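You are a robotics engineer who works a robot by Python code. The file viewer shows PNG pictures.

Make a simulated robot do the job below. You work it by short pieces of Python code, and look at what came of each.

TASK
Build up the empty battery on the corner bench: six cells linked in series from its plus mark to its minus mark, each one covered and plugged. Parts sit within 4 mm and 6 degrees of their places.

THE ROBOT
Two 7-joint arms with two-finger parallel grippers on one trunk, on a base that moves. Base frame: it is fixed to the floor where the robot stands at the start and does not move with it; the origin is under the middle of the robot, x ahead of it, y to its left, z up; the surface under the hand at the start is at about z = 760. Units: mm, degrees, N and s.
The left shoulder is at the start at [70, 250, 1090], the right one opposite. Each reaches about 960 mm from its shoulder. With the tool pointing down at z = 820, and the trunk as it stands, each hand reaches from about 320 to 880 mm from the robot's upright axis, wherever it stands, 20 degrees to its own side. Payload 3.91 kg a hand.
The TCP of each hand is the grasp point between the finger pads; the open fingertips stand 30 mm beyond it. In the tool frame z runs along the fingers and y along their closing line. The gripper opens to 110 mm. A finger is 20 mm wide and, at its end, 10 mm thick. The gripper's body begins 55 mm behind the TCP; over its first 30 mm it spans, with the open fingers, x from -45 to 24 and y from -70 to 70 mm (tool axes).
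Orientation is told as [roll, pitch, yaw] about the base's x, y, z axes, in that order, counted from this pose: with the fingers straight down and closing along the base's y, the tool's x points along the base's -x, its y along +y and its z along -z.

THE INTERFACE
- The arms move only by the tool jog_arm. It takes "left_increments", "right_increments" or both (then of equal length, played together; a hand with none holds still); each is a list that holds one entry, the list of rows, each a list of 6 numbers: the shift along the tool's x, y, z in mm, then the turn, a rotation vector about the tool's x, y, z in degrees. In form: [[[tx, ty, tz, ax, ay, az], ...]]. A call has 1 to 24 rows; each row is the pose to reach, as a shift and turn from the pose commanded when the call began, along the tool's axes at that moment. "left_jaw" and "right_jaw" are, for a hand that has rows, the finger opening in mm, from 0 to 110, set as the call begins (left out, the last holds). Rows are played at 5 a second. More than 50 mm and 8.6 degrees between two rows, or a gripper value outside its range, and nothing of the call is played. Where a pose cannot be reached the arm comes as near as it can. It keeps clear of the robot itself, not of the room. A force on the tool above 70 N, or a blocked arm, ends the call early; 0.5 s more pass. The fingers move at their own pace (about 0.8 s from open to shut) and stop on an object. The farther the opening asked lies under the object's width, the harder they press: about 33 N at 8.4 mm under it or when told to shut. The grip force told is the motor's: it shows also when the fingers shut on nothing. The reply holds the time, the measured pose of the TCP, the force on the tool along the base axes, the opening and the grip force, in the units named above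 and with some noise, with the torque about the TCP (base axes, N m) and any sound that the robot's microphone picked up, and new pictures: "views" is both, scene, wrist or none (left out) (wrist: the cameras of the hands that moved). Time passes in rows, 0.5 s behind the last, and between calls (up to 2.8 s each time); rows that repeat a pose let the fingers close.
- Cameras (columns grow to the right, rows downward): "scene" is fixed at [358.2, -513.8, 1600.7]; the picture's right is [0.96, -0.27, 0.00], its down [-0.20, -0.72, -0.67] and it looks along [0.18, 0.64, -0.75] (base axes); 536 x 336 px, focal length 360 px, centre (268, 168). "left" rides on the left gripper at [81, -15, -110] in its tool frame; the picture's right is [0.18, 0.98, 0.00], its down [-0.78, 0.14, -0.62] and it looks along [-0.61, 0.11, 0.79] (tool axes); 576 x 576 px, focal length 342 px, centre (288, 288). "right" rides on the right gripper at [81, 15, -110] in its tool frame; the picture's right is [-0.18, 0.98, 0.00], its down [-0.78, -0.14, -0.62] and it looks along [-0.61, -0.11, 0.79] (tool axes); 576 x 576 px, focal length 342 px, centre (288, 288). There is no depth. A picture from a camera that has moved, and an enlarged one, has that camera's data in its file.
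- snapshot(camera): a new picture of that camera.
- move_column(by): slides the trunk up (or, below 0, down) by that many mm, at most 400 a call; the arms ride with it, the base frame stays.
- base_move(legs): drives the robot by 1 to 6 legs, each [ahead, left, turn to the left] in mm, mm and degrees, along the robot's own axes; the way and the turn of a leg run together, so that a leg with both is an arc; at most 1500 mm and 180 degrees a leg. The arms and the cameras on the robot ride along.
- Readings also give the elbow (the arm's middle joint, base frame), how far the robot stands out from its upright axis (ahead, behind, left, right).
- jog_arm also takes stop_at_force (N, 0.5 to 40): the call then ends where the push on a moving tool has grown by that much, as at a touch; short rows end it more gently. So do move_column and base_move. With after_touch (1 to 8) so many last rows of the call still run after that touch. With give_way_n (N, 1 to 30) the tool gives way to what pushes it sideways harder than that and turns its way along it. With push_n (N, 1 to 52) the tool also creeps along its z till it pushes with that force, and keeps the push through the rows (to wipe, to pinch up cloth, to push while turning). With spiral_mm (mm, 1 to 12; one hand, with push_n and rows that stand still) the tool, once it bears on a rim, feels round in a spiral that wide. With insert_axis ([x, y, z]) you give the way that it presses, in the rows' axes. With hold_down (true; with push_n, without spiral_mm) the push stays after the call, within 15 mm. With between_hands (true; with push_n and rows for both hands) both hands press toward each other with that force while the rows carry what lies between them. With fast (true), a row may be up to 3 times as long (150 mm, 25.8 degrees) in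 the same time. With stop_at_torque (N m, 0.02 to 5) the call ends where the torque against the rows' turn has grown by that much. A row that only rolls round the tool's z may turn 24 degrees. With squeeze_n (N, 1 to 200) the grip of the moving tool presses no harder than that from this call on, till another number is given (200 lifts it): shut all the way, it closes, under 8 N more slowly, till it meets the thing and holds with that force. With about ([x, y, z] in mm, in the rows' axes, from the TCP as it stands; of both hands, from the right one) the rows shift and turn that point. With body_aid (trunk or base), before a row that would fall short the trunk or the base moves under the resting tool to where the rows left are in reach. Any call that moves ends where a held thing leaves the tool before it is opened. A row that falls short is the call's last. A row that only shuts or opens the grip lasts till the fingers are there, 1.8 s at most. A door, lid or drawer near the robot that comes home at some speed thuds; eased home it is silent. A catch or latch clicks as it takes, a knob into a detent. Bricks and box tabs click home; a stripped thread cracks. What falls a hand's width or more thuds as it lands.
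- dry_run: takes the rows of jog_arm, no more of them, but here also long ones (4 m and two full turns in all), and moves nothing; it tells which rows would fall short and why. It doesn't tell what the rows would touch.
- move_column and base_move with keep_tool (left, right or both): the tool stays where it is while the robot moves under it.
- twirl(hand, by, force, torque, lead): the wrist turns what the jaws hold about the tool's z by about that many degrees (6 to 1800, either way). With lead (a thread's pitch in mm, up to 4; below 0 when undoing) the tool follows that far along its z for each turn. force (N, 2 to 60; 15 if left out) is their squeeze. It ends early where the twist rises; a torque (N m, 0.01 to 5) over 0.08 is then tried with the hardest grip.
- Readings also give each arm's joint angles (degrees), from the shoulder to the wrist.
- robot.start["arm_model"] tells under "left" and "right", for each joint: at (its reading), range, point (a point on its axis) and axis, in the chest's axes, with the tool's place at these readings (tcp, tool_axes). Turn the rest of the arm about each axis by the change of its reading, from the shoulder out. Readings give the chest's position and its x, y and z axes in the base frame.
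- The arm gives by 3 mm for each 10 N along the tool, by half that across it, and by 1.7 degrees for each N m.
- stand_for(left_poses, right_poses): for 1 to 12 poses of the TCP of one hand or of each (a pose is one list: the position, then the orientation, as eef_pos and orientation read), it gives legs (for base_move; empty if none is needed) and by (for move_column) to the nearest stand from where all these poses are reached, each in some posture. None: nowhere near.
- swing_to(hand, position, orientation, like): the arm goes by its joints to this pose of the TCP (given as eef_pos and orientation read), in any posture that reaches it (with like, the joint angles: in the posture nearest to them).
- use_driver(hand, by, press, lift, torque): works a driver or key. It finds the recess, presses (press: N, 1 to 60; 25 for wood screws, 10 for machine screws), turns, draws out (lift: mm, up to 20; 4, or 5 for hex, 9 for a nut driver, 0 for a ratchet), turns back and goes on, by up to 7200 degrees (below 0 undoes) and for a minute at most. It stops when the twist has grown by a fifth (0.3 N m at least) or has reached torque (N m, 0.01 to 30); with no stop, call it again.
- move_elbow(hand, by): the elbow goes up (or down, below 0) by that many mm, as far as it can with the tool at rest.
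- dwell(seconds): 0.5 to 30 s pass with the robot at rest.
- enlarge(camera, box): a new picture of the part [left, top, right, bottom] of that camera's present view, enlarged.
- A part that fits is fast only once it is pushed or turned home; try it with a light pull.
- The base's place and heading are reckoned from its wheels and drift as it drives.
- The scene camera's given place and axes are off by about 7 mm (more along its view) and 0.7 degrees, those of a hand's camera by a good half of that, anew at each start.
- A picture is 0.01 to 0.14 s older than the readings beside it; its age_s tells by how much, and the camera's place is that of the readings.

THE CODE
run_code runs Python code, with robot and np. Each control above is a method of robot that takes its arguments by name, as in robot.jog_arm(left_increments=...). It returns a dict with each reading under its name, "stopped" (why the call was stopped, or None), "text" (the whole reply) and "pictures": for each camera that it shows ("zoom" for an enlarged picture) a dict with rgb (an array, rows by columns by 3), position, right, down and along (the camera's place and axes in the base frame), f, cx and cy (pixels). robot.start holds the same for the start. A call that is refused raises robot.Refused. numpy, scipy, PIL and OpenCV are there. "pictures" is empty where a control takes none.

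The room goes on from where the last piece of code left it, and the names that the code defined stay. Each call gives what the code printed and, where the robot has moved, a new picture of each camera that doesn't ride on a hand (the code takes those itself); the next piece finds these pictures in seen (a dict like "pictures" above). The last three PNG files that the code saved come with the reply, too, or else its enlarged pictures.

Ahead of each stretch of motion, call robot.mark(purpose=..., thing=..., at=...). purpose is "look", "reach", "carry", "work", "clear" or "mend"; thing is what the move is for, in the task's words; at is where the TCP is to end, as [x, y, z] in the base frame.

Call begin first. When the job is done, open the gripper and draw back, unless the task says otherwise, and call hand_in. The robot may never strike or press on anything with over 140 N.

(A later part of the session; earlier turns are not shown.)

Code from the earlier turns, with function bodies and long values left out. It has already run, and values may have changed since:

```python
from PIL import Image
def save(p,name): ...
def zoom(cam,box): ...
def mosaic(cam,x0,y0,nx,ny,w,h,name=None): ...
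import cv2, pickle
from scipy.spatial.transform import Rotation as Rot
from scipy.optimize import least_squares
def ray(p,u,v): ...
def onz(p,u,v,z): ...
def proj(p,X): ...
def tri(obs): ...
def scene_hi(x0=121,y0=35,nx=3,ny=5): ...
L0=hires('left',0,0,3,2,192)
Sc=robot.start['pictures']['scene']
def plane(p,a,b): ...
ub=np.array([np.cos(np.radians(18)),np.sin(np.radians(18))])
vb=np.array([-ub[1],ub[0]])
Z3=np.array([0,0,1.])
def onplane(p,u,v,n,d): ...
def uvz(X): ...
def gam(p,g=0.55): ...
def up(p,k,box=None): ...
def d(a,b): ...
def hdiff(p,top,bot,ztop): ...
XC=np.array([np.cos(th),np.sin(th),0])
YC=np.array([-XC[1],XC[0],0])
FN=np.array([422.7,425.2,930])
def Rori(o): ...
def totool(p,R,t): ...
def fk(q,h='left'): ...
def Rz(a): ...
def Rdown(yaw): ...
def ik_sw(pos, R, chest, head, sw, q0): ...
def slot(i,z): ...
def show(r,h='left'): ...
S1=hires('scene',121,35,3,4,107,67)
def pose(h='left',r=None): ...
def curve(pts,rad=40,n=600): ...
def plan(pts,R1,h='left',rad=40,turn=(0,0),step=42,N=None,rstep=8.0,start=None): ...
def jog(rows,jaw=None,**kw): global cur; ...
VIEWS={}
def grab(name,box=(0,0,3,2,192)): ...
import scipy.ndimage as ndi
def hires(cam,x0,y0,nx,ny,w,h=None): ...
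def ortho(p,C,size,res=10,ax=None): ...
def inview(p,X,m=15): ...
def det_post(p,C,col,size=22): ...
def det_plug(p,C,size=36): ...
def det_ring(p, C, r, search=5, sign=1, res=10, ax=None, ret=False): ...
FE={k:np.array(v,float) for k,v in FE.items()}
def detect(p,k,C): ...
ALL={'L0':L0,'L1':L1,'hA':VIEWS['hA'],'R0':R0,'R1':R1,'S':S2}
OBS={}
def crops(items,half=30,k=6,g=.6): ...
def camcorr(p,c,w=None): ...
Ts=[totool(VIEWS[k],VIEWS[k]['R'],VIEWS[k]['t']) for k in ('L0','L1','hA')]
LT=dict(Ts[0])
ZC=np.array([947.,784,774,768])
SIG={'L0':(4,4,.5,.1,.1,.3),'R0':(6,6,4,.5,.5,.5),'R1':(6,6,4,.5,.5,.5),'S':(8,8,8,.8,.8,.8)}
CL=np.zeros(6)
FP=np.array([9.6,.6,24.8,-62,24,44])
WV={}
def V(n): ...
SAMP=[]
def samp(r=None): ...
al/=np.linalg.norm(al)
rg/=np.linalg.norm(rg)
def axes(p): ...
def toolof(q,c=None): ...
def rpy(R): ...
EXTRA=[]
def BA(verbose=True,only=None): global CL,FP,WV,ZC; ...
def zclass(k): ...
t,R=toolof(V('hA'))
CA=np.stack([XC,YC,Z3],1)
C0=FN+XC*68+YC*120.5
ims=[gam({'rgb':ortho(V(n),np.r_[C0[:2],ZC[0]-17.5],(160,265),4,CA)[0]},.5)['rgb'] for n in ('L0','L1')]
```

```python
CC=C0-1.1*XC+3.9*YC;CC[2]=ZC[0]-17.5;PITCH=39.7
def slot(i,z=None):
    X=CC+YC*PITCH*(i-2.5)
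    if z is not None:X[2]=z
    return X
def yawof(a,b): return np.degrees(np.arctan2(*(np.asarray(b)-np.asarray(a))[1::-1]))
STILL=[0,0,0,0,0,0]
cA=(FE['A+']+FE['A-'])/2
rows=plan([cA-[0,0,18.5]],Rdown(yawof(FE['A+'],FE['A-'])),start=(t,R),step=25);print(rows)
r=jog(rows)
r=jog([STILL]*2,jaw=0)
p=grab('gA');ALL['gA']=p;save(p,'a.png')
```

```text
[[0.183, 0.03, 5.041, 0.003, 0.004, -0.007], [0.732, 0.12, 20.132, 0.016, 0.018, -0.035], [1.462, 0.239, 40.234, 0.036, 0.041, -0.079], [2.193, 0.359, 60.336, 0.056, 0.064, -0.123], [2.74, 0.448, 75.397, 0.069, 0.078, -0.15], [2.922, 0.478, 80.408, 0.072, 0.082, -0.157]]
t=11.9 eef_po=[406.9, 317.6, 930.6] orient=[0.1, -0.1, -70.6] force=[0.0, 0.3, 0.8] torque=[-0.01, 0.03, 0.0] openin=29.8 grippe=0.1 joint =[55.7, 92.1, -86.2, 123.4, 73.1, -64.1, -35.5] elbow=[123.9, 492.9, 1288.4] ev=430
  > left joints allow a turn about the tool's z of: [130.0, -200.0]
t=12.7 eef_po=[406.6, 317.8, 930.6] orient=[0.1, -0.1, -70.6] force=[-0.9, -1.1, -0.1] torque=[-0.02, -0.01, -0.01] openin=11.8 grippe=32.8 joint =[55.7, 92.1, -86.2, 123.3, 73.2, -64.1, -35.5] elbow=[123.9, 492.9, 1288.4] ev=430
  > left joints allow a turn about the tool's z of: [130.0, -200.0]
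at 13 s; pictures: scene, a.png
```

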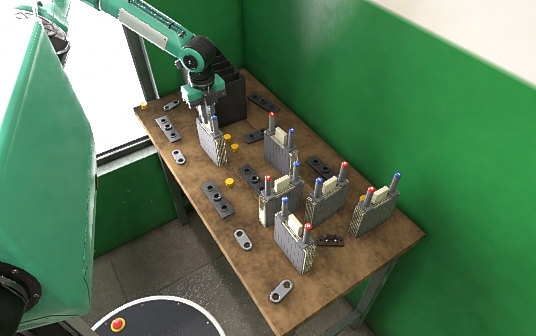

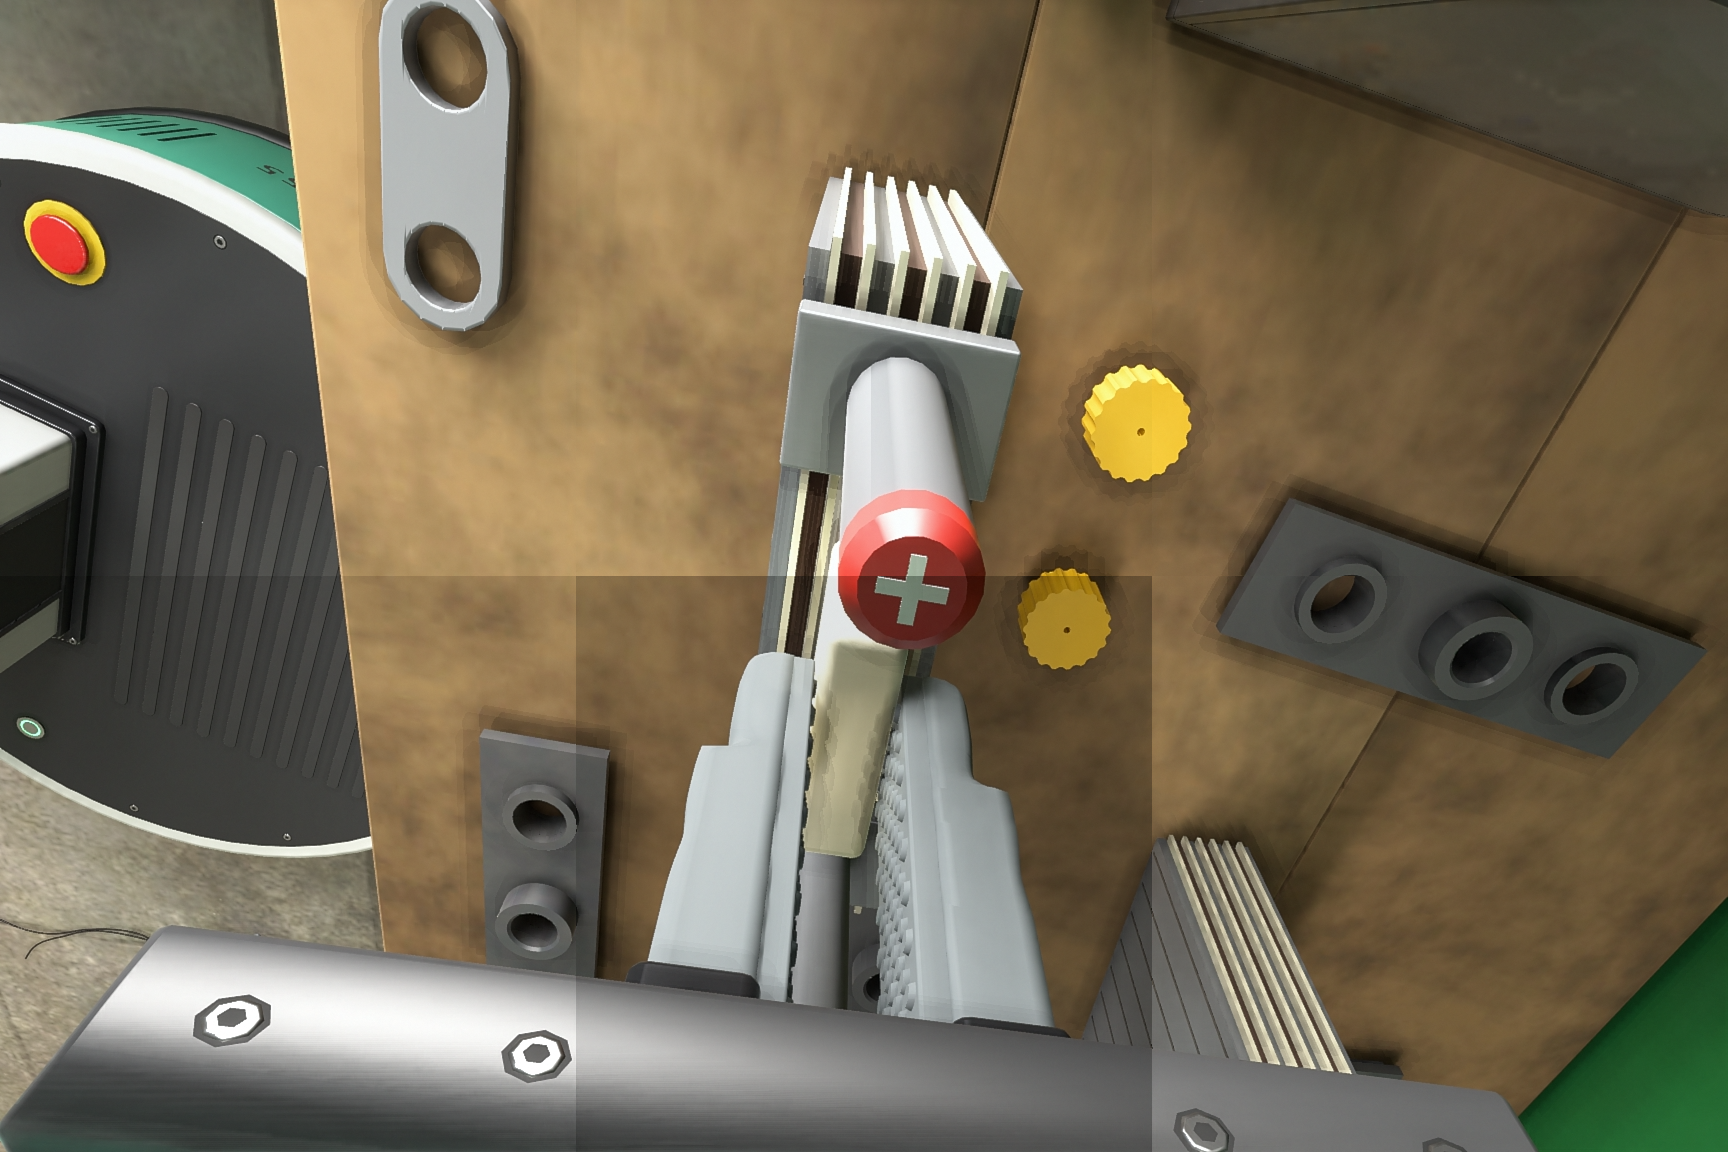

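```python
def observe(vn,keys=None,quiet=False):
    p=ALL[vn];q=V(vn);s=''
    for k in keys or [k for k in FE if k not in GONE and zclass(k) is not None]:
        X=detect(q,k,FE[k])
        if X is not None and np.linalg.norm((X-FE[k])[:2])<4.5: OBS[(vn,k)]=proj(q,X);s+=' %s(%.1f,%.1f)'%(k,*(X-FE[k])[:2])
    if not quiet:print(vn,s)
GONE={'A+','A-'}
observe('gA');BA()
Sm=V('S');ZT=ZC[1]-24.3;print('table',ZT)
for n,px in {'L1 corner':('L1',1580,627),'L1 edge':('L1',1612,523),'L0 edge':('L0',1620,215),'L0 edge2':('L0',1675,0),'S corner':('S',617,167),'S front':('S',60,368)}.items(): print(n,uvz(onz(V(px[0]),px[1],px[2],ZT)))
for px in [(188,532),(475,392)]: print('floor line',uvz(onz(camcorr(Sc,np.zeros(6),WV['S']),60+px[0]/4,120+px[1]/4,ZT-760)))
# corner line azimuths
def az_line(p,px):
    r=ray(p,*px);return p['position'][:2],r[:2]/np.linalg.norm(r[:2])
Ls=[az_line(V('L1'),(1728,742)),az_line(V('L0'),(1695,1150)),az_line(Sm,(615,30))]
A_=sum(np.eye(2)-np.outer(b,b) for a,b in Ls);b_=sum((np.eye(2)-np.outer(b,b))@a for a,b in Ls);X=np.linalg.solve(A_,b_);print('wall corner',X@ub,X@vb,[round(float(np.cross(np.r_[X-a,0],np.r_[b,0])[2]),1) for a,b in Ls])
print('slot5',uvz(slot(5)))
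TT=camcorr(LT,CL)
print(onplane(TT,1728*0+1540,1415,np.array([1.,0,0]),24),onplane(TT,1500,1093,np.array([1.,0,0]),24.3))
```

```text
gA  plug1(-0.3,0.2) plug2(-0.4,0.4) cov1a(-0.7,0.1) cov1b(-1.1,-0.1) cov4a(-0.0,0.9) link2a(0.6,0.4) link2b(0.5,0.5)
cost 16.3 CL [3.6, 0.98, -3.02, -0.16, -0.21, 0.03] sd [0.2, 0.22, 0.66, 0.06, 0.08, 0.07] fp [9.79, 0.68, 24.61, -64.74, 24.73, 45.06] zc [947.7 783.6 774.8 768.8] [0.9 1.2 1.2 1.3]
cam in tool [  82.7  -11.7 -113. ]
L0 [-1.83, 0.76, 0.37, -0.05, -0.02, 0.19] [] rms 0.03 []
L1 [-0.5, 0.53, 1.06, 0.11, -0.04, -0.01] [0.05, -0.43, -1.26, 0.01, 0.02, -0.05] rms 0.02 []
R0 [-0.84, -0.13, -0.17, 0.3, 0.35, 0.22] [] rms 0.01 []
R1 [0.06, -3.49, -0.79, 0.39, 0.29, 0.2] [] rms 0.01 []
S [0.18, -1.59, 3.1, -0.02, -0.16, 0.26] [] rms 0.06 []
gA [-0.31, 0.11, 0.63, 0.03, -0.04, 0.03] [0.4, -0.37, 0.42, -0.05, 0.06, 0.05] rms 0.04 []
hA [0.14, 0.83, -1.98, 0.03, -0.01, -0.11] [0.35, -0.59, -0.32, -0.02, 0.13, 0.08] rms 0.01 []
table 759.3462019218999
L1 corner [825.5 551.9 759.3]
L1 edge [756.9 551.4 759.3]
L0 edge [555.9 552.6 759.3]
L0 edge2 [498.  551.6 759.3]
S corner [824.4 551.2 759.3]
S front [345.4 548.4 759.3]
floor line [  2.3 561.4  -0.7]
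floor line [382.8 558.1  -0.7]
wall corner 833.1624988999735 560.017983169305 [1.5, -0.6, -0.9]
slot5 [613.1 493.2 930.8]
[ 24.   42.  -83.6] [ 24.3  53.4 -56.6]
at 13 s; pictures: none, as the robot has not moved
```

```python
YAWC=14.7
robot.mark(purpose='carry',thing='first cell into the slot at the plus mark',at=slot(5,939).round().tolist())
t,R=toolof(V('gA'))
rows=plan([[t[0],t[1],1140],slot(5,1140)-YC*1.5,slot(5,1116)-YC*1.5],Rdown(YAWC),start=(t,R),rad=[45,24],turn=(50,60));print(len(rows))
r=jog(rows)
p=grab('s5h');ALL['s5h']=p;save(gam(p,.7),'a.png')
Sz=hires('scene',160,0,2,2,67,42);save(gam(Sz,.7),'b.png')
```

```text
16
t=17.1 eef_po=[431.2, 657.4, 1116.4] orient=[0.1, 0.3, 14.7] force=[0.0, 0.3, -13.9] torque=[0.01, -0.01, 0.02] openin=11.8 grippe=33.0 joint =[68.7, 96.5, -69.0, 73.3, 92.1, -90.6, -8.2] elbow=[96.9, 490.9, 1304.6] ev=437
  > left joints allow a turn about the tool's z of: [160.0, -180.0]
at 17 s; pictures: scene, a.png, b.png
```

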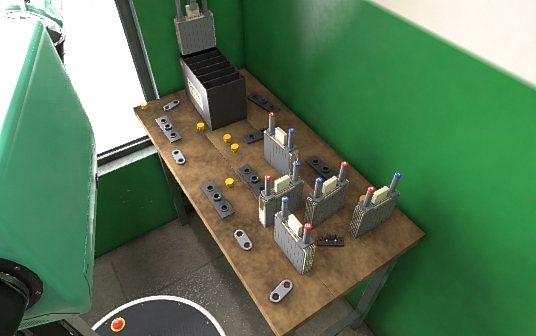

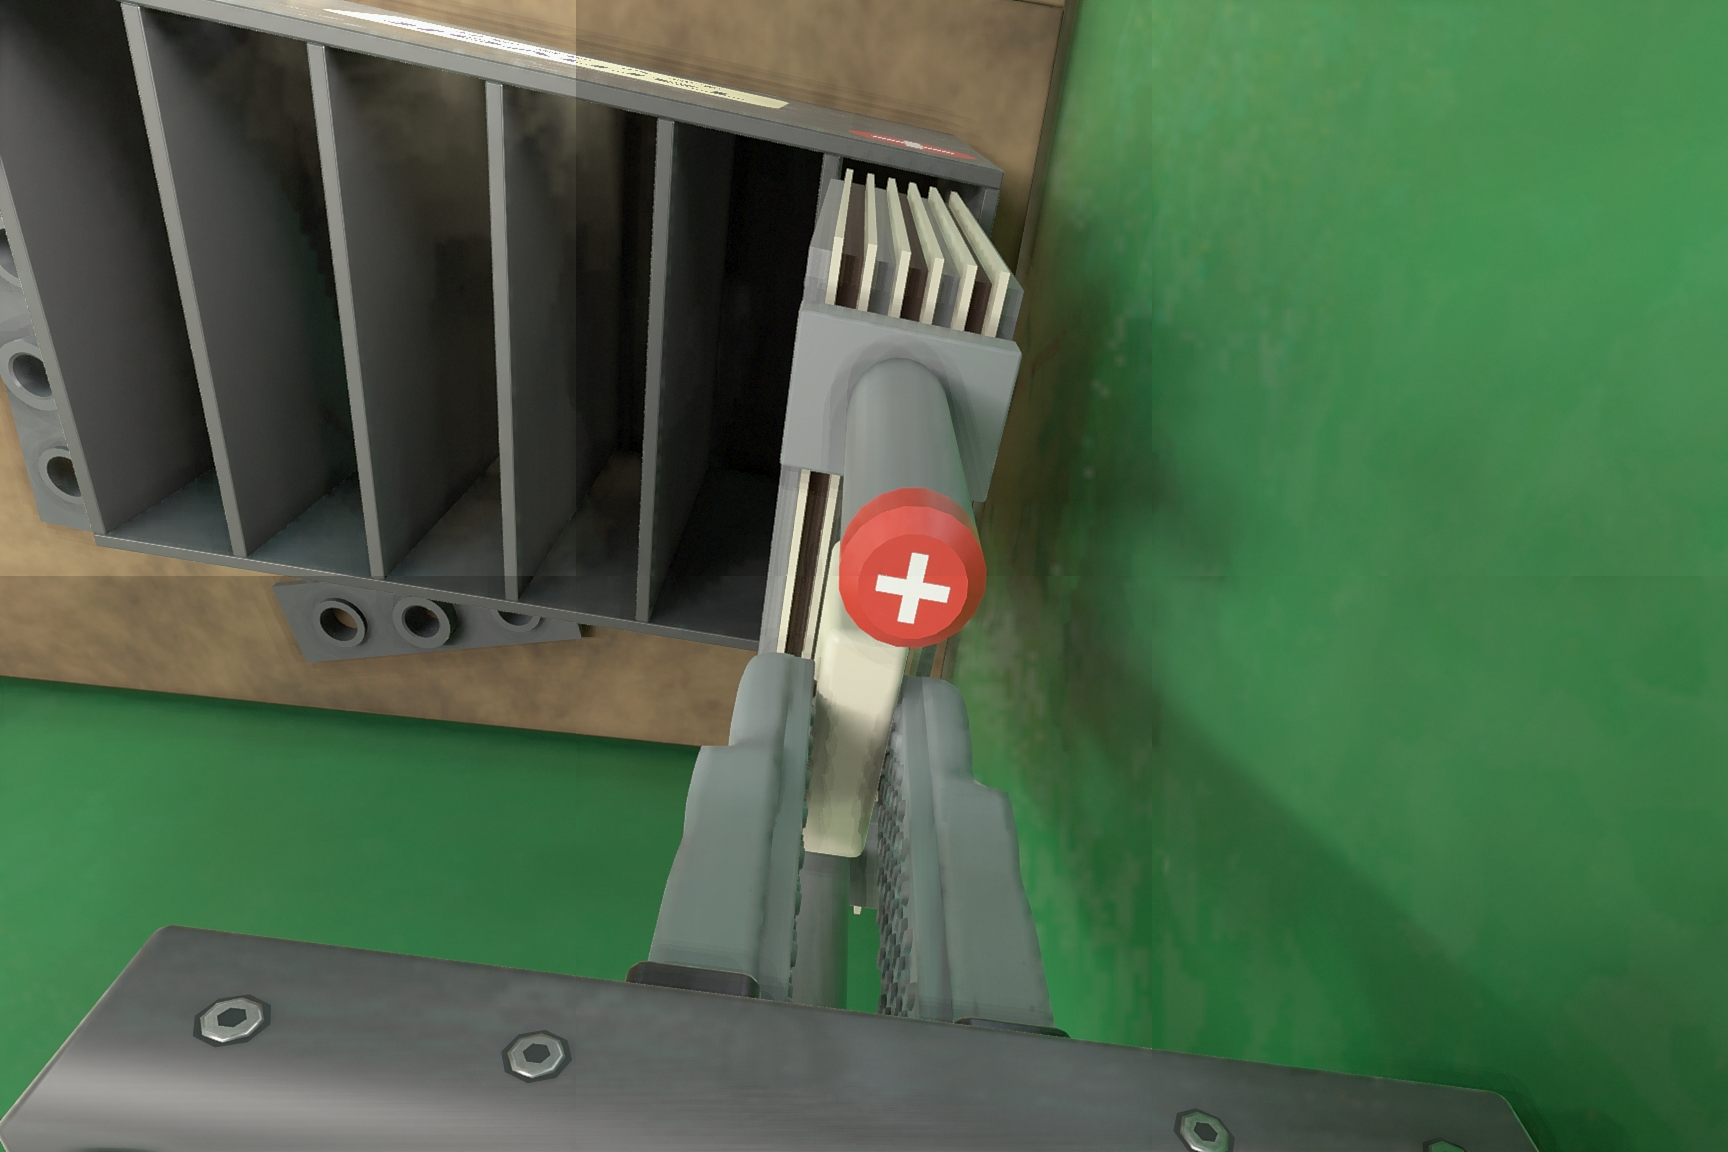

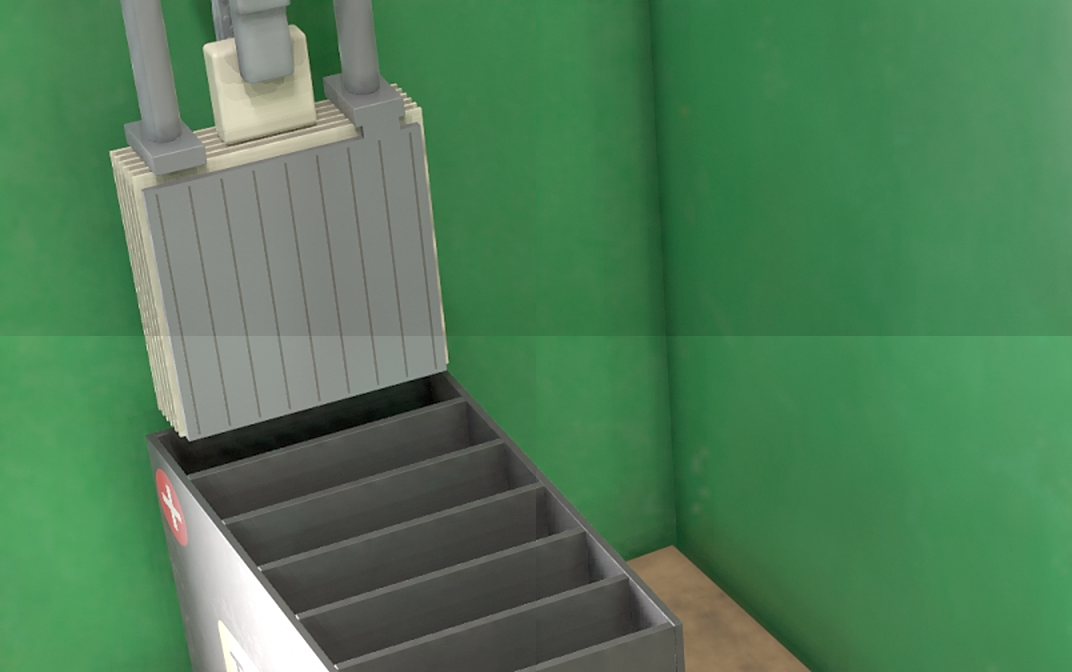

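```python
CP=np.array([CC[0],CC[1],ZC[0]-17.5,14.7,39.7,66.2])   # x,y,rim z,yaw,pitch,long wall centre
def caseaxes(cp=None):
    cp=CP if cp is None else cp;return cp[:3],Rz(cp[3])
def slot(i,z=None,x=0):
    O,A=caseaxes();X=O+A@[x,CP[4]*(i-2.5),0]
    if z is not None:X[2]=z
    return X
def det_bars(q,search=2.5,mask=None,tw=3.6,skip=()):
    O,A=caseaxes();out=[];res=10
    cand=[(1,k,x,(k-3)*CP[4]) for k in range(7) for x in np.arange(-56,57,8.)]+[(0,s,s*CP[5],(i-2.5)*CP[4]+dy) for s in(-1,1) for i in range(6) for dy in(-11,0,11)]
    for ax,k,x,y in cand:
        X=O+A@[x,y,0]
        if (ax,k) in skip or not inview(q,X,25):continue
        if mask is not None and mask(X):continue
        AA=A if ax==0 else A@Rz(90)
        W=2*(search+tw/2+1.2)
        im,_=ortho(q,X,(W,6),res,AA);g=np.log(im.astype(float).mean((0,2))+8);gg=ndi.gaussian_filter1d(g,1.8,order=1)
        c=(len(g)-1)/2;o=np.linspace(-search,search,101)
        a=np.interp(c+(o-tw/2)*res,np.arange(len(g)),gg);b=-np.interp(c+(o+tw/2)*res,np.arange(len(g)),gg)
        if ax==0 or k in(0,6):
            outer_first=(k==-1) if ax==0 else (k==0)
            if outer_first:a=np.abs(a)*.5
            else:b=np.abs(b)*.5
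        s=np.sqrt(np.clip(a,0,None))+np.sqrt(np.clip(b,0,None));j=s.argmax()
        if s[j]<.2 or j in(0,100):continue
        out.append((ax,k,*proj(q,X+AA[:,0]*o[j])))
    return np.array(out)
def bar_res(q,B,cp):
    O,A=caseaxes(cp);D=q['along']+np.outer((B[:,2]-q['cx'])/q['f'],q['right'])+np.outer((B[:,3]-q['cy'])/q['f'],q['down'])
    X=(q['position']+D*((O[2]-q['position'][2])/D[:,2])[:,None]-O)@A
    return np.where(B[:,0]==1,X[:,1]-(B[:,1]-3)*cp[4],X[:,0]-B[:,1]*cp[5])
def pixmask(q,polys):
    H,W=q['rgb'].shape[:2];m=np.zeros((H,W),np.uint8)
    for P in polys: cv2.fillPoly(m,[np.int32(P)],1)
    m=cv2.dilate(m,np.ones((31,31),np.uint8))
    return lambda X:m[int(proj(q,X)[1]),int(proj(q,X)[0])]>0
RAIL=[(0,1100),(160,925),(1520,1090),(1728,1152),(0,1152)]
def fingerpolys(op):
    T_=camcorr(LT,CL);out=[RAIL]
    for s in(-1,1):
        P=[(x,s*(op/2+y),z) for x in(-10,10) for y,z in[(0,30),(10,30),(15,3),(15,-55),(0,-55)]]
        out.append(cv2.convexHull(np.float32(proj(T_,P)))[:,0])
    return out
CELLPOLY=[(828,170),(960,190),(1022,290),(1022,350),(940,680),(880,920),(760,660),(805,260)]
BARS={}
ALL['S1']=S1;SIG['S1']=SIG['S']
BARS['L0']=det_bars(V('L0'),mask=pixmask(L0,fingerpolys(110)));BARS['L1']=det_bars(V('L1'))
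q=V('s5h');BARS['s5h']=det_bars(q,3.5,mask=pixmask(q,fingerpolys(12)+[CELLPOLY]))
for v,B in BARS.items():
    e=bar_res(V(v),B,CP);print(v,len(B),[(int(a),int(k),round(float(np.median(e[(B[:,0]==a)&(B[:,1]==k)])),2),round(float(np.std(e[(B[:,0]==a)&(B[:,1]==k)])),2)) for a,k in sorted({(a,k) for a,k in B[:,:2]})])
im=gam(q,.7)['rgb'].copy()
for b in BARS['s5h']: cv2.circle(im,(int(b[2]),int(b[3])),3,(255,0,0),-1)
Image.fromarray(im[:800,:1200]).save('a.png')
Zb=zoom('left',[250,30,346,126]);Zb=up(Zb,2);save(gam(Zb,.7),'b.png')
```

```text
L0 115 [(0, -1, -0.05, 0.05), (0, 1, 0.45, 0.08), (1, 0, 0.15, 0.04), (1, 1, 0.45, 0.07), (1, 2, 0.45, 0.04), (1, 3, 0.55, 0.05), (1, 4, 0.6, 0.05), (1, 5, 0.6, 0.04), (1, 6, 0.4, 0.05)]
L1 98 [(0, -1, 0.15, 0.05), (0, 1, 0.85, 0.04), (1, 0, 0.05, 0.05), (1, 1, 0.15, 0.04), (1, 2, 0.25, 0.04), (1, 3, 0.35, 0.0), (1, 4, 0.45, 0.0)]
s5h 94 [(0, -1, 0.14, 0.18), (0, 1, 1.61, 0.21), (1, 0, 0.84, 0.21), (1, 1, 0.63, 0.11), (1, 2, 1.05, 0.12), (1, 3, 1.4, 0.06), (1, 4, 1.61, 0.1)]
at 17 s; pictures: a.png, b.png
```

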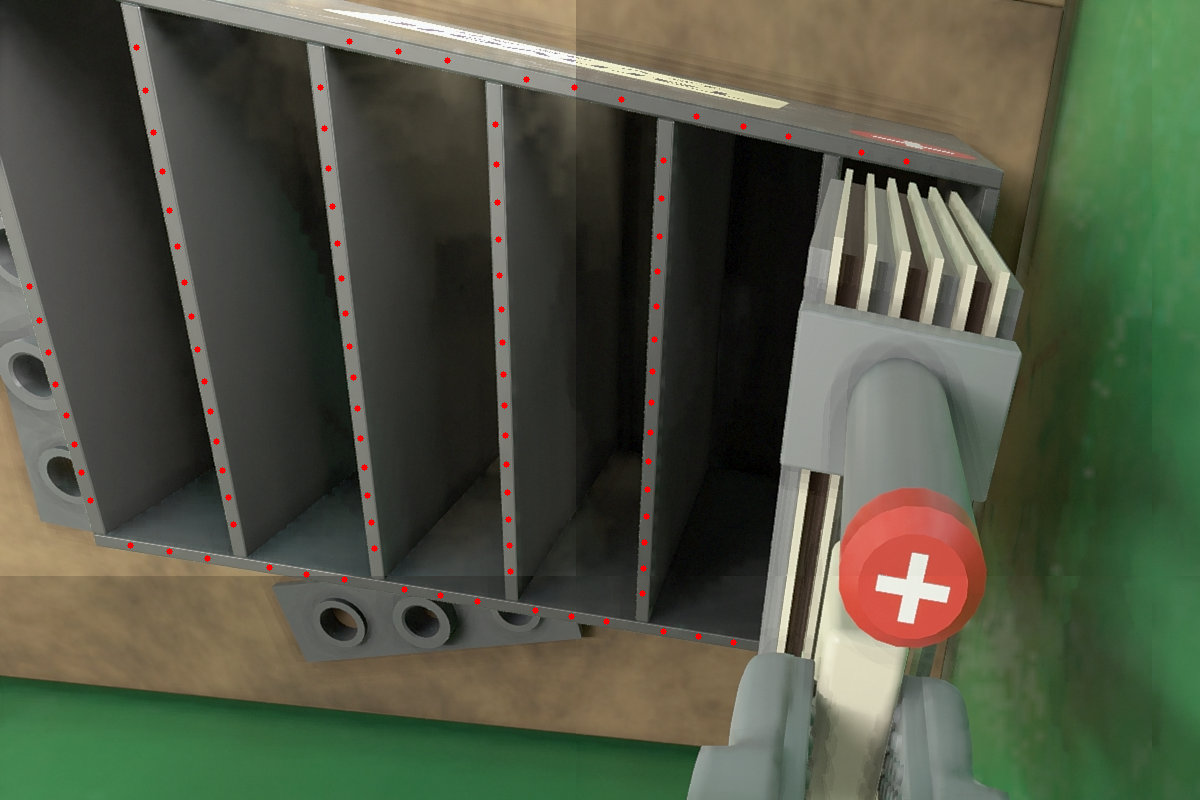

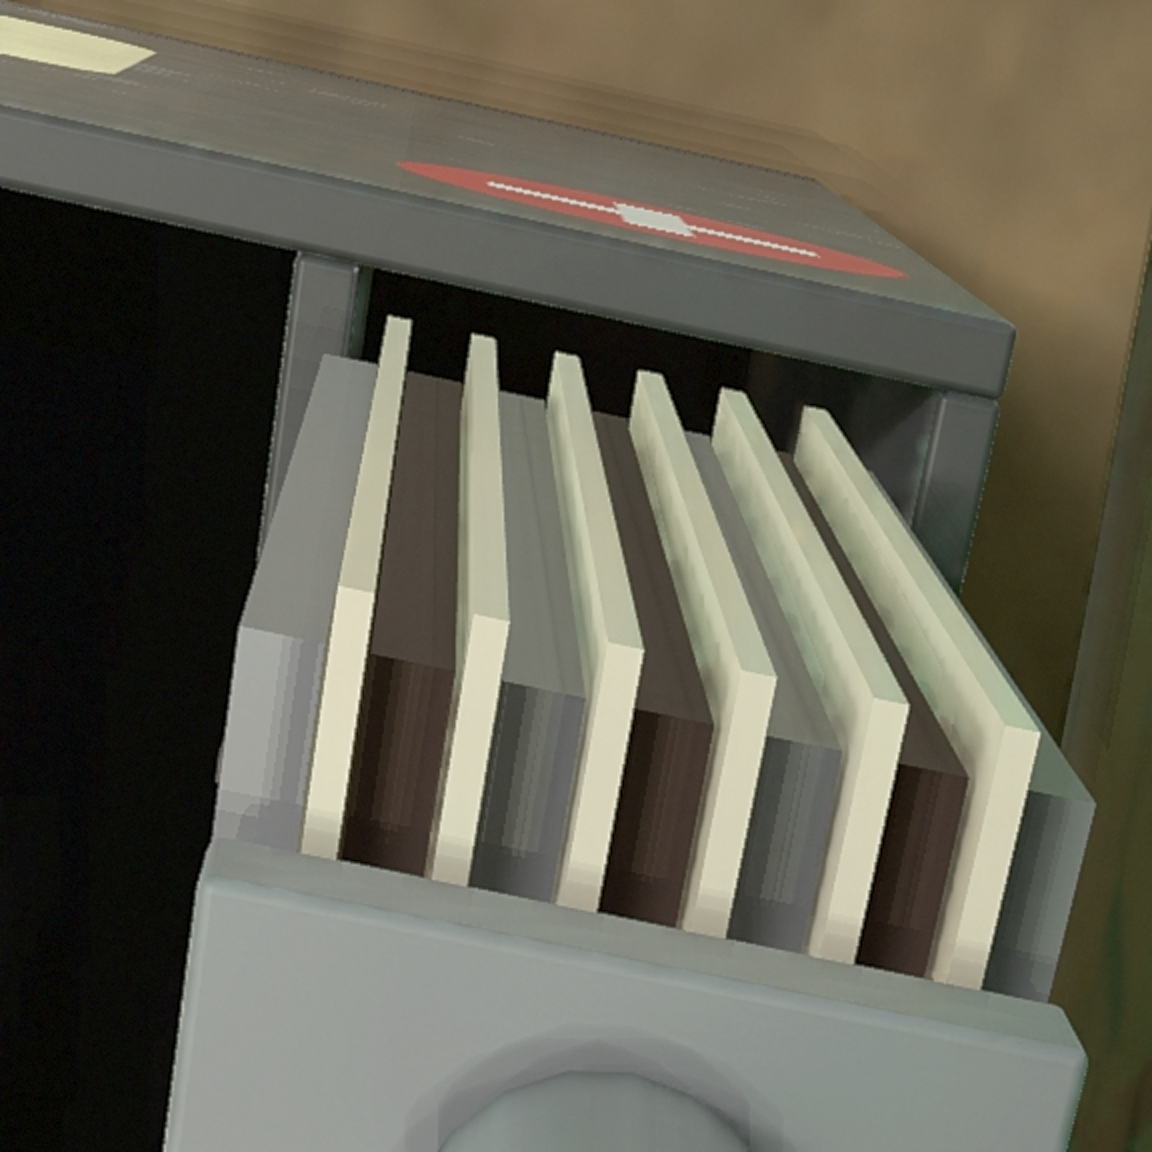

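```python
def soft(e,k=2): return np.sign(e)*np.sqrt(2*k*k*(np.sqrt(1+e*e/k/k)-1))
FIXV={}
def BA(verbose=True):
    global CL,WV,ZC,FP,CP
    vs=sorted({v for v,k in OBS}|set(BARS));ks=sorted({k for v,k in OBS});o=22
    def unpack(x):
        return x[:6],x[6:12],x[12:16],x[16:22],{v:x[o+6*i:o+6+6*i] for i,v in enumerate(vs)},{k:x[o+6*len(vs)+3*i:o+3+6*len(vs)+3*i] for i,k in enumerate(ks)}
    by={v:[k for vv,k in OBS if vv==v] for v in vs};UV={v:np.array([OBS[(v,k)] for k in by[v]]) for v in vs}
    SG={v:np.array([.5 if k.startswith('link') else .15 for k in by[v]])*(2 if v[0]=='S' else 1) for v in vs}
    def res(x,det=False):
        c,fp,zc,cp,w,X=unpack(x);out=[c[:3]/3,c[3:]/.4];D={}
        T_=camcorr(LT,c);xw,dl,sx,sz,a,b=fp
        P=[(xw,-55.15-dl,30),(xw,55.15+dl,30),(-xw,-55.15-dl,30),(-xw,55.15+dl,30),(xw,-14.9-dl,30),(xw,14.9+dl,30),(sx,-b,sz),(sx,-a,sz),(sx,a,sz),(sx,b,sz)]
        Q=[(489,606.2),(1201.5,723),(490.3,721),(1158,819.5),(757.2,650.5),(956.8,683),(232,1017.3),(536.5,1053.3),(1205.5,1132),(1454.5,1161.8)]
        e=(proj(T_,P)-np.array(Q));out+=[e.ravel()/1.5,[(xw-9.6)/.5,(dl-.6)/.5,(sx-24.8)/.7]]
        for v in vs:
            p=ALL[v];q=camcorr(p,c if v[0] not in 'RS' else np.zeros(6),w[v]);D[v]=np.zeros((0,2))
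            if by[v]:
                Xs=np.array([X[k] for k in by[v]]);dep=(Xs-q['position'])@q['along']
                e=(proj(q,Xs)-UV[v])*(dep/q['f'])[:,None];D[v]=e;out.append(soft((e/SG[v][:,None]).ravel()))
            if v in BARS:
                e=bar_res(q,BARS[v],cp);D[v+'b']=e;out.append(soft(e/.15)*.35)
            out.append(w[v]/np.array(SIG.get(v,(1,1,1,.1,.1,.1))))
            if v not in SIG:
                t,R=toolof(q,c);e=np.r_[t-p['t'],np.degrees(Rot.from_matrix(R@p['R'].T).as_rotvec())];D[v+'e']=e
                out.append(e/np.array([.7,.7,.7,.1,.1,.1]))
        out.append([(X[k][2]-zc[zclass(k)])/.15 for k in ks if zclass(k) is not None]);out.append([(zc[2]-zc[3]-6)/1])
        for f in EXTRA: out.append(f(X))
        return D if det else np.concatenate(out)
    x0=np.r_[CL,FP,ZC,CP,np.concatenate([WV.get(v,np.zeros(6)) for v in vs]),np.concatenate([FE[k] for k in ks])]
    s=least_squares(res,x0,x_scale='jac',max_nfev=12,ftol=1e-5);c,fp,zc,cp,w,X=unpack(s.x)
    CL,FP,ZC,CP=c,fp,zc,cp;WV.update(w);FE.update(X)
    if verbose:
        sd=np.sqrt(np.diag(np.linalg.pinv(s.jac.T@s.jac)))
        print('cost',round(s.cost,1),'CL',np.round(c,2).tolist(),'sd',np.round(sd[:6],2).tolist(),'zc',zc,'CP',np.round(cp,2).tolist());print('cam in tool',camcorr(LT,c)['position'])
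        D=res(s.x,True)
        for v in vs: print(v,np.round(w[v],2).tolist(),np.round(D.get(v+'e',[]),2).tolist(),'rms',round(float(np.sqrt((D[v]**2).mean())),2) if len(D[v]) else '',[(k,round(float(np.linalg.norm(e)),1)) for k,e in zip(by[v],D[v]) if np.linalg.norm(e)>.5],round(float(np.median(np.abs(D[v+'b']))),2) if v in BARS else '')
observe('s5h',['cov5b','cov1b']);BA()
def incase(X): O,A=caseaxes();return (np.asarray(X)-O)@A
def asview(z,vn):
    q=dict(V(vn));q.update({k:z[k] for k in('rgb','f','cx','cy')});return q
def astool(z):
    q=dict(camcorr(LT,CL));q.update({k:z[k] for k in('rgb','f','cx','cy')});return q
t,R=toolof(V('s5h'));print('tool in case',incase(t),rpy(R),'slot y',2.5*CP[4])
zt=astool(Zb);tg=toolof(V('gA'));zb=tg[0][2]-(ZC[1]-24.3);print('bottom z',zb)
b1,b2=[onplane(zt,*px,Z3,zb) for px in[(399,317),(815,408)]];print(b1,b2,(b1+b2)/2,d(b1,b2))
for zz in(55,57,59):
    t1,t2=[onplane(zt,*px,Z3,zz) for px in[(357,590),(1019,731)]];print(t1,t2,(t1+t2)/2,d(t1,t2))
print('plates',onplane(zt,324,354,Z3,zb),onplane(zt,873,474,Z3,zb))
print('foot in case',incase(t+R@((b1+b2)/2)))
def heldpost(p,col,z=-17.7):
    q=astool(p);im,X=ortho(q,[43,0,z],26);return det_post(q,[43,0,z],col,26)
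print('post in tool',heldpost(ALL['s5h'],'+'),heldpost(ALL['gA'],'+'),tg[1].T@(FE['A+']-tg[0]),tg[1].T@(FE['A-']-tg[0]))
```

```text
s5h  cov5b(1.1,0.7) cov1b(1.3,0.2)
cost 27.1 CL [3.55, 1.02, -3.25, -0.15, -0.19, 0.04] sd [0.17, 0.2, 0.59, 0.05, 0.06, 0.06] zc [947.5 783.2 774.3 768.3] CP [456.2, 564.17, 929.41, 14.76, 39.95, 66.79]
cam in tool [  82.8  -11.7 -113.2]
L0 [-1.9, 1.21, 0.57, -0.04, -0.04, 0.2] [] rms 0.03 [] 0.05
L1 [-0.53, 0.61, 1.59, 0.12, -0.07, 0.0] [0.02, -0.35, -0.74, 0.02, -0.0, -0.04] rms 0.02 [] 0.03
R0 [-0.71, -0.38, 0.17, 0.31, 0.34, 0.24] [] rms 0.01 [] 
R1 [0.22, -4.0, -0.14, 0.4, 0.27, 0.21] [] rms 0.01 [] 
S [0.16, -2.9, 4.06, -0.01, -0.17, 0.27] [] rms 0.06 [] 
gA [-0.41, 0.4, 0.49, 0.04, -0.05, 0.04] [0.3, -0.07, 0.28, -0.04, 0.06, 0.06] rms 0.04 [] 
hA [0.04, 1.09, -1.95, 0.04, -0.02, -0.1] [0.24, -0.33, -0.3, -0.01, 0.13, 0.09] rms 0.02 [] 
s5h [0.3, 0.15, -1.12, 0.0, 0.03, -0.09] [-0.22, -0.3, 0.09, 0.02, 0.03, -0.01] rms 0.02 [] 0.07
tool in case [ -0.7  96.3 187.1] [ 0.1  0.3 14.7] slot y 99.88517384451539
bottom z 171.96067490645248
[ 62.2 -12.  172. ] [ 62.1  12.6 172. ] [ 62.1   0.3 172. ] 24.6
[ 62.5 -12.   55. ] [62.4 12.1 55. ] [62.5  0.  55. ] 24.1
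[ 62.3 -12.   57. ] [62.2 12.4 57. ] [62.2  0.2 57. ] 24.4
[ 62. -12.  59.] [61.9 12.6 59. ] [62.   0.3 59. ] 24.7
plates [ 59.7 -16.  172. ] [ 59.5  16.7 172. ]
foot in case [-63.8  97.1  15.5]
post in tool [ 43.4  -0.  -17.7] [ 43.2  -0.1 -17.7] [ 42.7   0.1 -16.8] [-43.4   0.2 -16.6]
at 17 s; pictures: none, as the robot has not moved
```

```python
YAWC=CP[3];RIM=CP[2]
T0=slot(5,RIM+172+5)-YC*0.2
rows=plan([T0,T0-[0,0,22]],Rdown(YAWC),start=(t,R),rad=4,step=8,turn=(0,22));print(np.array(rows))
r=jog(rows,stop_at_force=6)
if not r['stopped']:
    print(incase(pose()[0]))
    rows=plan([slot(5,947)-YC*0.2],Rdown(YAWC),step=24)
    r=jog(rows);print(incase(pose()[0]))
    p=grab('s5d');ALL['s5d']=p;save(gam(p,.7),'a.png')
    Sz=hires('scene',160,21,2,2,67,42);save(gam(Sz,.7),'b.png')
```

```text
[[-0.1  0.5  1.5  0.  -0.  -0. ]
 [-0.5  2.1  6.2  0.1 -0.2 -0. ]
 [-0.8  3.3 12.5  0.1 -0.3 -0.1]
 [-0.8  3.4 19.1  0.1 -0.3 -0.1]
 [-0.8  3.3 25.6  0.1 -0.3 -0.1]
 [-0.9  3.3 30.5  0.1 -0.3 -0.1]
 [-0.9  3.3 32.1  0.1 -0.3 -0.1]]
t=19.1 eef_po=[430.6, 659.9, 1083.6] orient=[0.1, -0.1, 14.7] force=[0.1, 0.7, -14.1] torque=[0.01, -0.01, -0.02] openin=11.8 grippe=32.8 joint =[66.3, 96.5, -72.1, 73.1, 93.9, -84.9, -8.5] elbow=[95.9, 490.6, 1308.4] ev=437
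  > left joints allow a turn about the tool's z of: [160.0, -180.0]
[ -0.4  99.1 154.2]
t=21.1 eef_po=[430.2, 659.8, 948.6] orient=[0.1, -0.1, 14.7] force=[0.1, -0.1, -15.2] torque=[-0.02, 0.04, -0.01] openin=11.8 grippe=32.8 joint =[56.3, 91.4, -82.2, 68.3, 100.6, -65.9, -10.6] elbow=[127.7, 493.7, 1286.9] ev=430
  > left joints allow a turn about the tool's z of: [160.0, -180.0]
[-0.8 99.1 19.2]
at 21 s; pictures: scene, a.png, b.png
```

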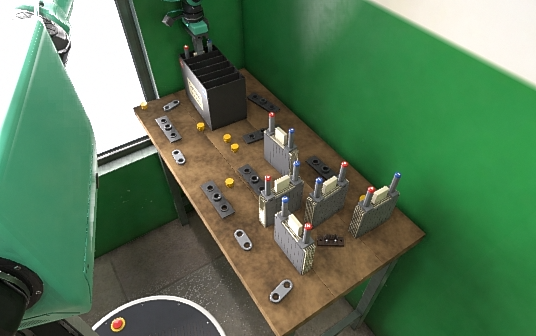

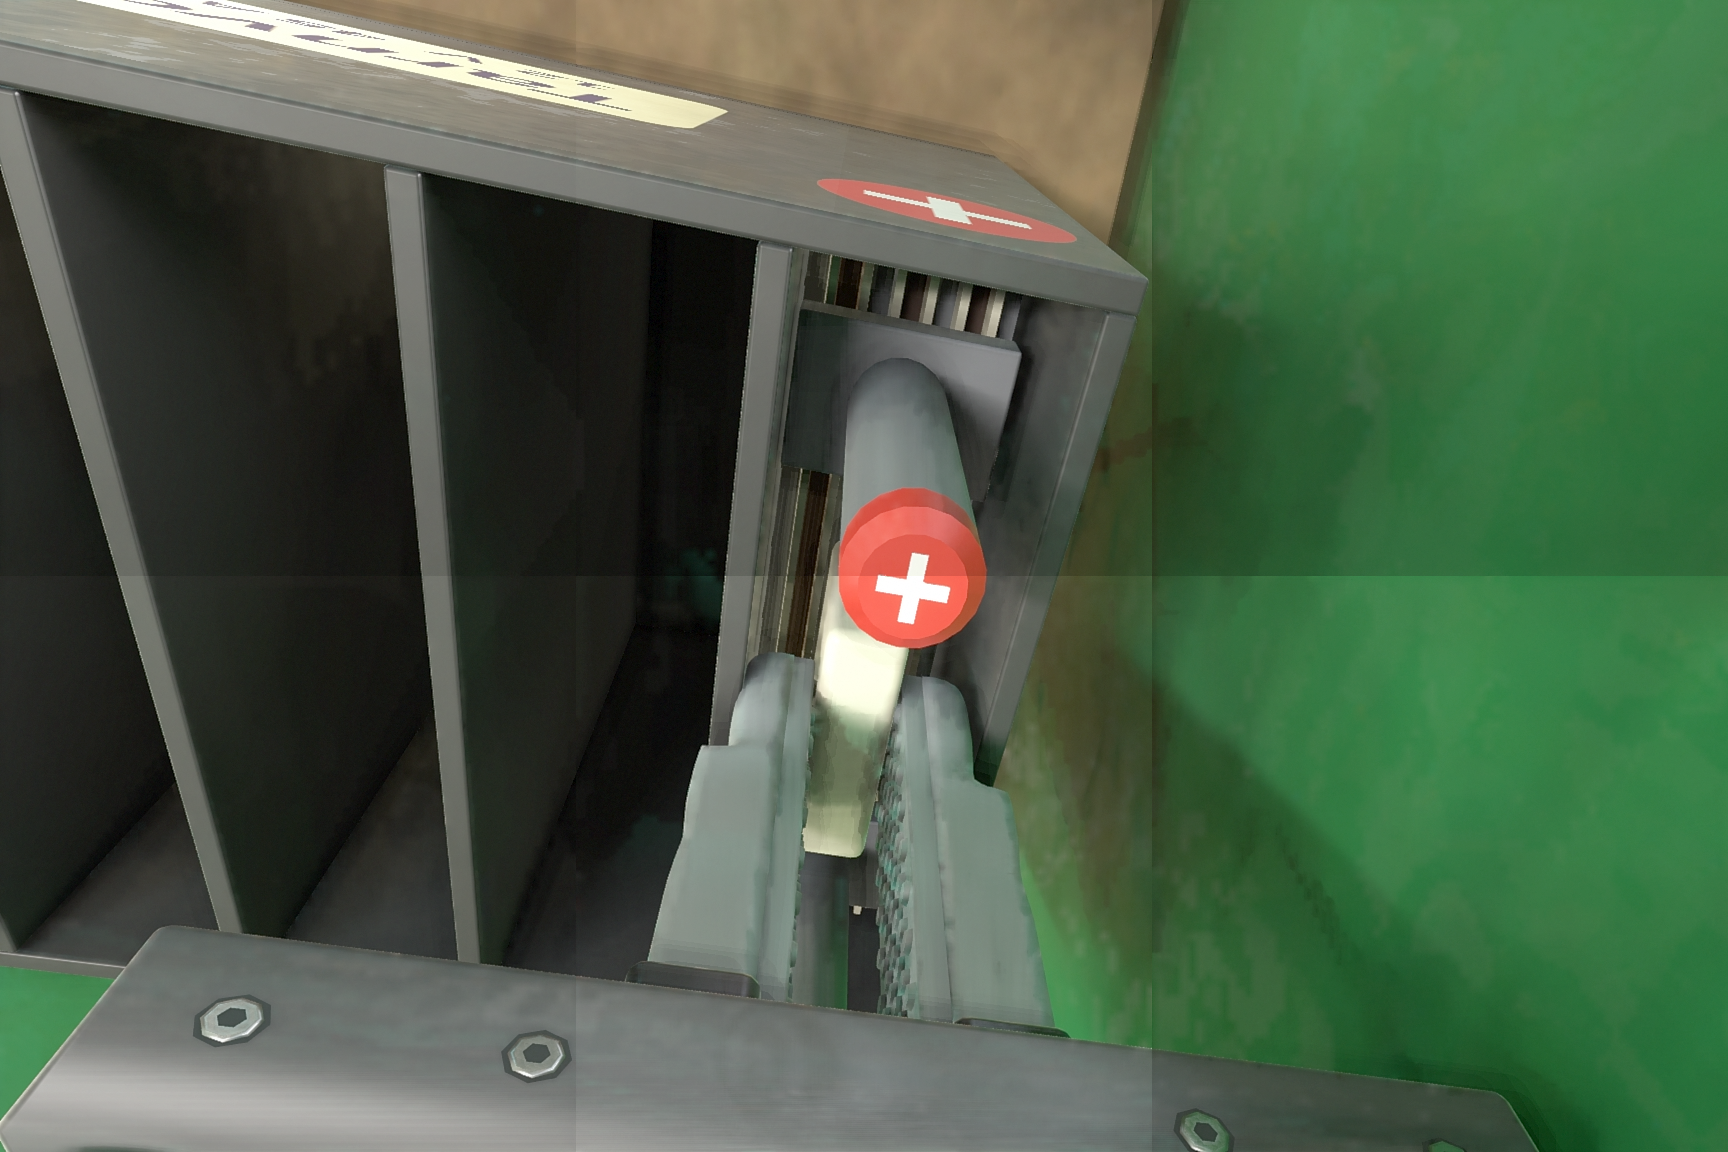

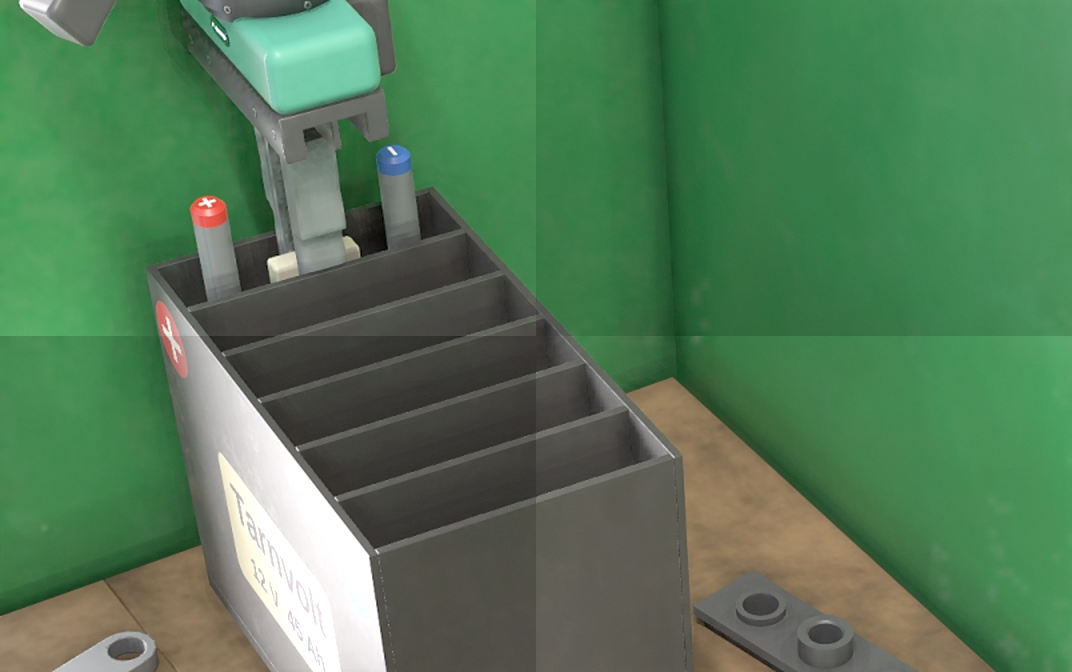

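```python
def localize(vn,polys=(),keys=(),skip=(),search=2.5,keep=True):
    p=ALL[vn]
    # start from the TCP reading
    T_=camcorr(LT,CL);q0=camcorr(p,CL);t0,R0=toolof(q0)
    Rw=p['R']@R0.T;o=p['t'];w=np.r_[o-(o+Rw@(t0-o)),np.degrees(Rot.from_matrix(Rw).as_rotvec())];WV[vn]=w
    mk=pixmask(p,fingerpolys(p['opening'])+list(polys))
    q=V(vn);B=det_bars(q,search,mask=mk,skip=skip) if skip!='all' else np.zeros(0)
    ob={}
    for k in keys:
        if not inview(q,FE[k],25) or mk(FE[k]):continue
        X=detect(q,k,FE[k])
        if X is not None and np.linalg.norm((X-FE[k])[:2])<3: ob[k]=proj(q,X)
    def res(w,det=False):
        q=camcorr(p,CL,w);t,R=toolof(q);out=[w/np.array([1,1,1,.1,.1,.1]),np.r_[t-p['t'],np.degrees(Rot.from_matrix(R@p['R'].T).as_rotvec())]/np.array([.6,.6,.6,.08,.08,.08])];D={}
        if len(B): e=bar_res(q,B,CP);D['bars']=(len(e),round(float(np.median(np.abs(e))),2));out.append(soft(e/.15)*.35)
        for k,uv in ob.items():
            e=(proj(q,FE[k])-uv)*((FE[k]-q['position'])@q['along'])/q['f'];D[k]=round(float(np.linalg.norm(e)),2);out.append(soft(e/(.5 if k.startswith('link') else .2)))
        return D if det else np.concatenate(out)
    s=least_squares(res,w);WV[vn]=s.x;t,R=toolof(V(vn))
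    if keep:
        if len(B):BARS[vn]=B
        for k,uv in ob.items():OBS[(vn,k)]=uv
    print(vn,res(s.x,True),'vs reading',t-p['t'],'case',np.round(incase(t),2).tolist(),'rpy',np.round(rpy(R),2).tolist())
    return t,R
POSTPOLY=[(835,480),(985,480),(990,650),(835,650)]
t,R=localize('s5d',[POSTPOLY])
print('post',incase(t+R@heldpost(ALL['s5d'],'+')))
```

```text
s5d {'bars': (50, 0.06)} vs reading [ 0.9 -0.2 -0.8] case [0.06, 98.71, 18.36] rpy [0.17, -0.11, 14.69]
post [-43.3  98.7  36. ]
at 21 s; pictures: none, as the robot has not moved
```

```python
rows=plan([slot(5,t[2]-3),slot(5,t[2]-13)],Rdown(YAWC),start=(t,R),rad=2,step=4,turn=(0,9));print(np.array(rows))
r=jog(rows,stop_at_force=8);print(incase(pose()[0]))
p=grab('s5e');ALL['s5e']=p
t,R=localize('s5e',[POSTPOLY]);print('post',incase(t+R@heldpost(p,'+')),heldpost(p,'+'))
save(gam(p,.7),'a.png')
```

```text
[[ 0.   0.3  0.8  0.   0.  -0. ]
 [ 0.1  1.   3.1  0.1  0.1 -0.1]
 [ 0.1  1.2  6.4  0.2  0.1 -0.1]
 [ 0.1  1.1  9.7  0.2  0.1 -0.1]
 [ 0.1  1.1 12.2  0.2  0.1 -0.1]
 [ 0.1  1.1 13.   0.2  0.1 -0.1]]
t=23.0 eef_po=[429.7, 661.7, 939.1] orient=[-0.2, 0.1, 14.7] force=[-1.2, -0.2, -11.8] torque=[0.05, -0.05, 0.05] openin=11.8 grippe=33.0 joint =[55.5, 90.3, -82.4, 66.7, 101.6, -65.5, -11.7] elbow=[133.2, 493.1, 1280.4] ev=428
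STOPPED stopped in row 6 (left hand): the force on the tool changed by as much as was asked; the commanded pose now lies on the row's line, as far along as the tool got
  > left joints allow a turn about the tool's z of: [160.0, -180.0]
  > stopped in row 6 (left hand): the force on the tool changed by as much as was asked; the commanded pose now lies on the row's line, as far along as the tool got
[ -0.8 101.1   9.7]
s5e {'bars': (42, 0.05)} vs reading [ 1.8 -0.5  0.2] case [0.83, 100.08, 9.89] rpy [-0.17, 0.13, 14.72]
post [-42.6 100.1  27.7] [ 43.4  -0.  -17.7]
at 23 s; pictures: scene, a.png
```

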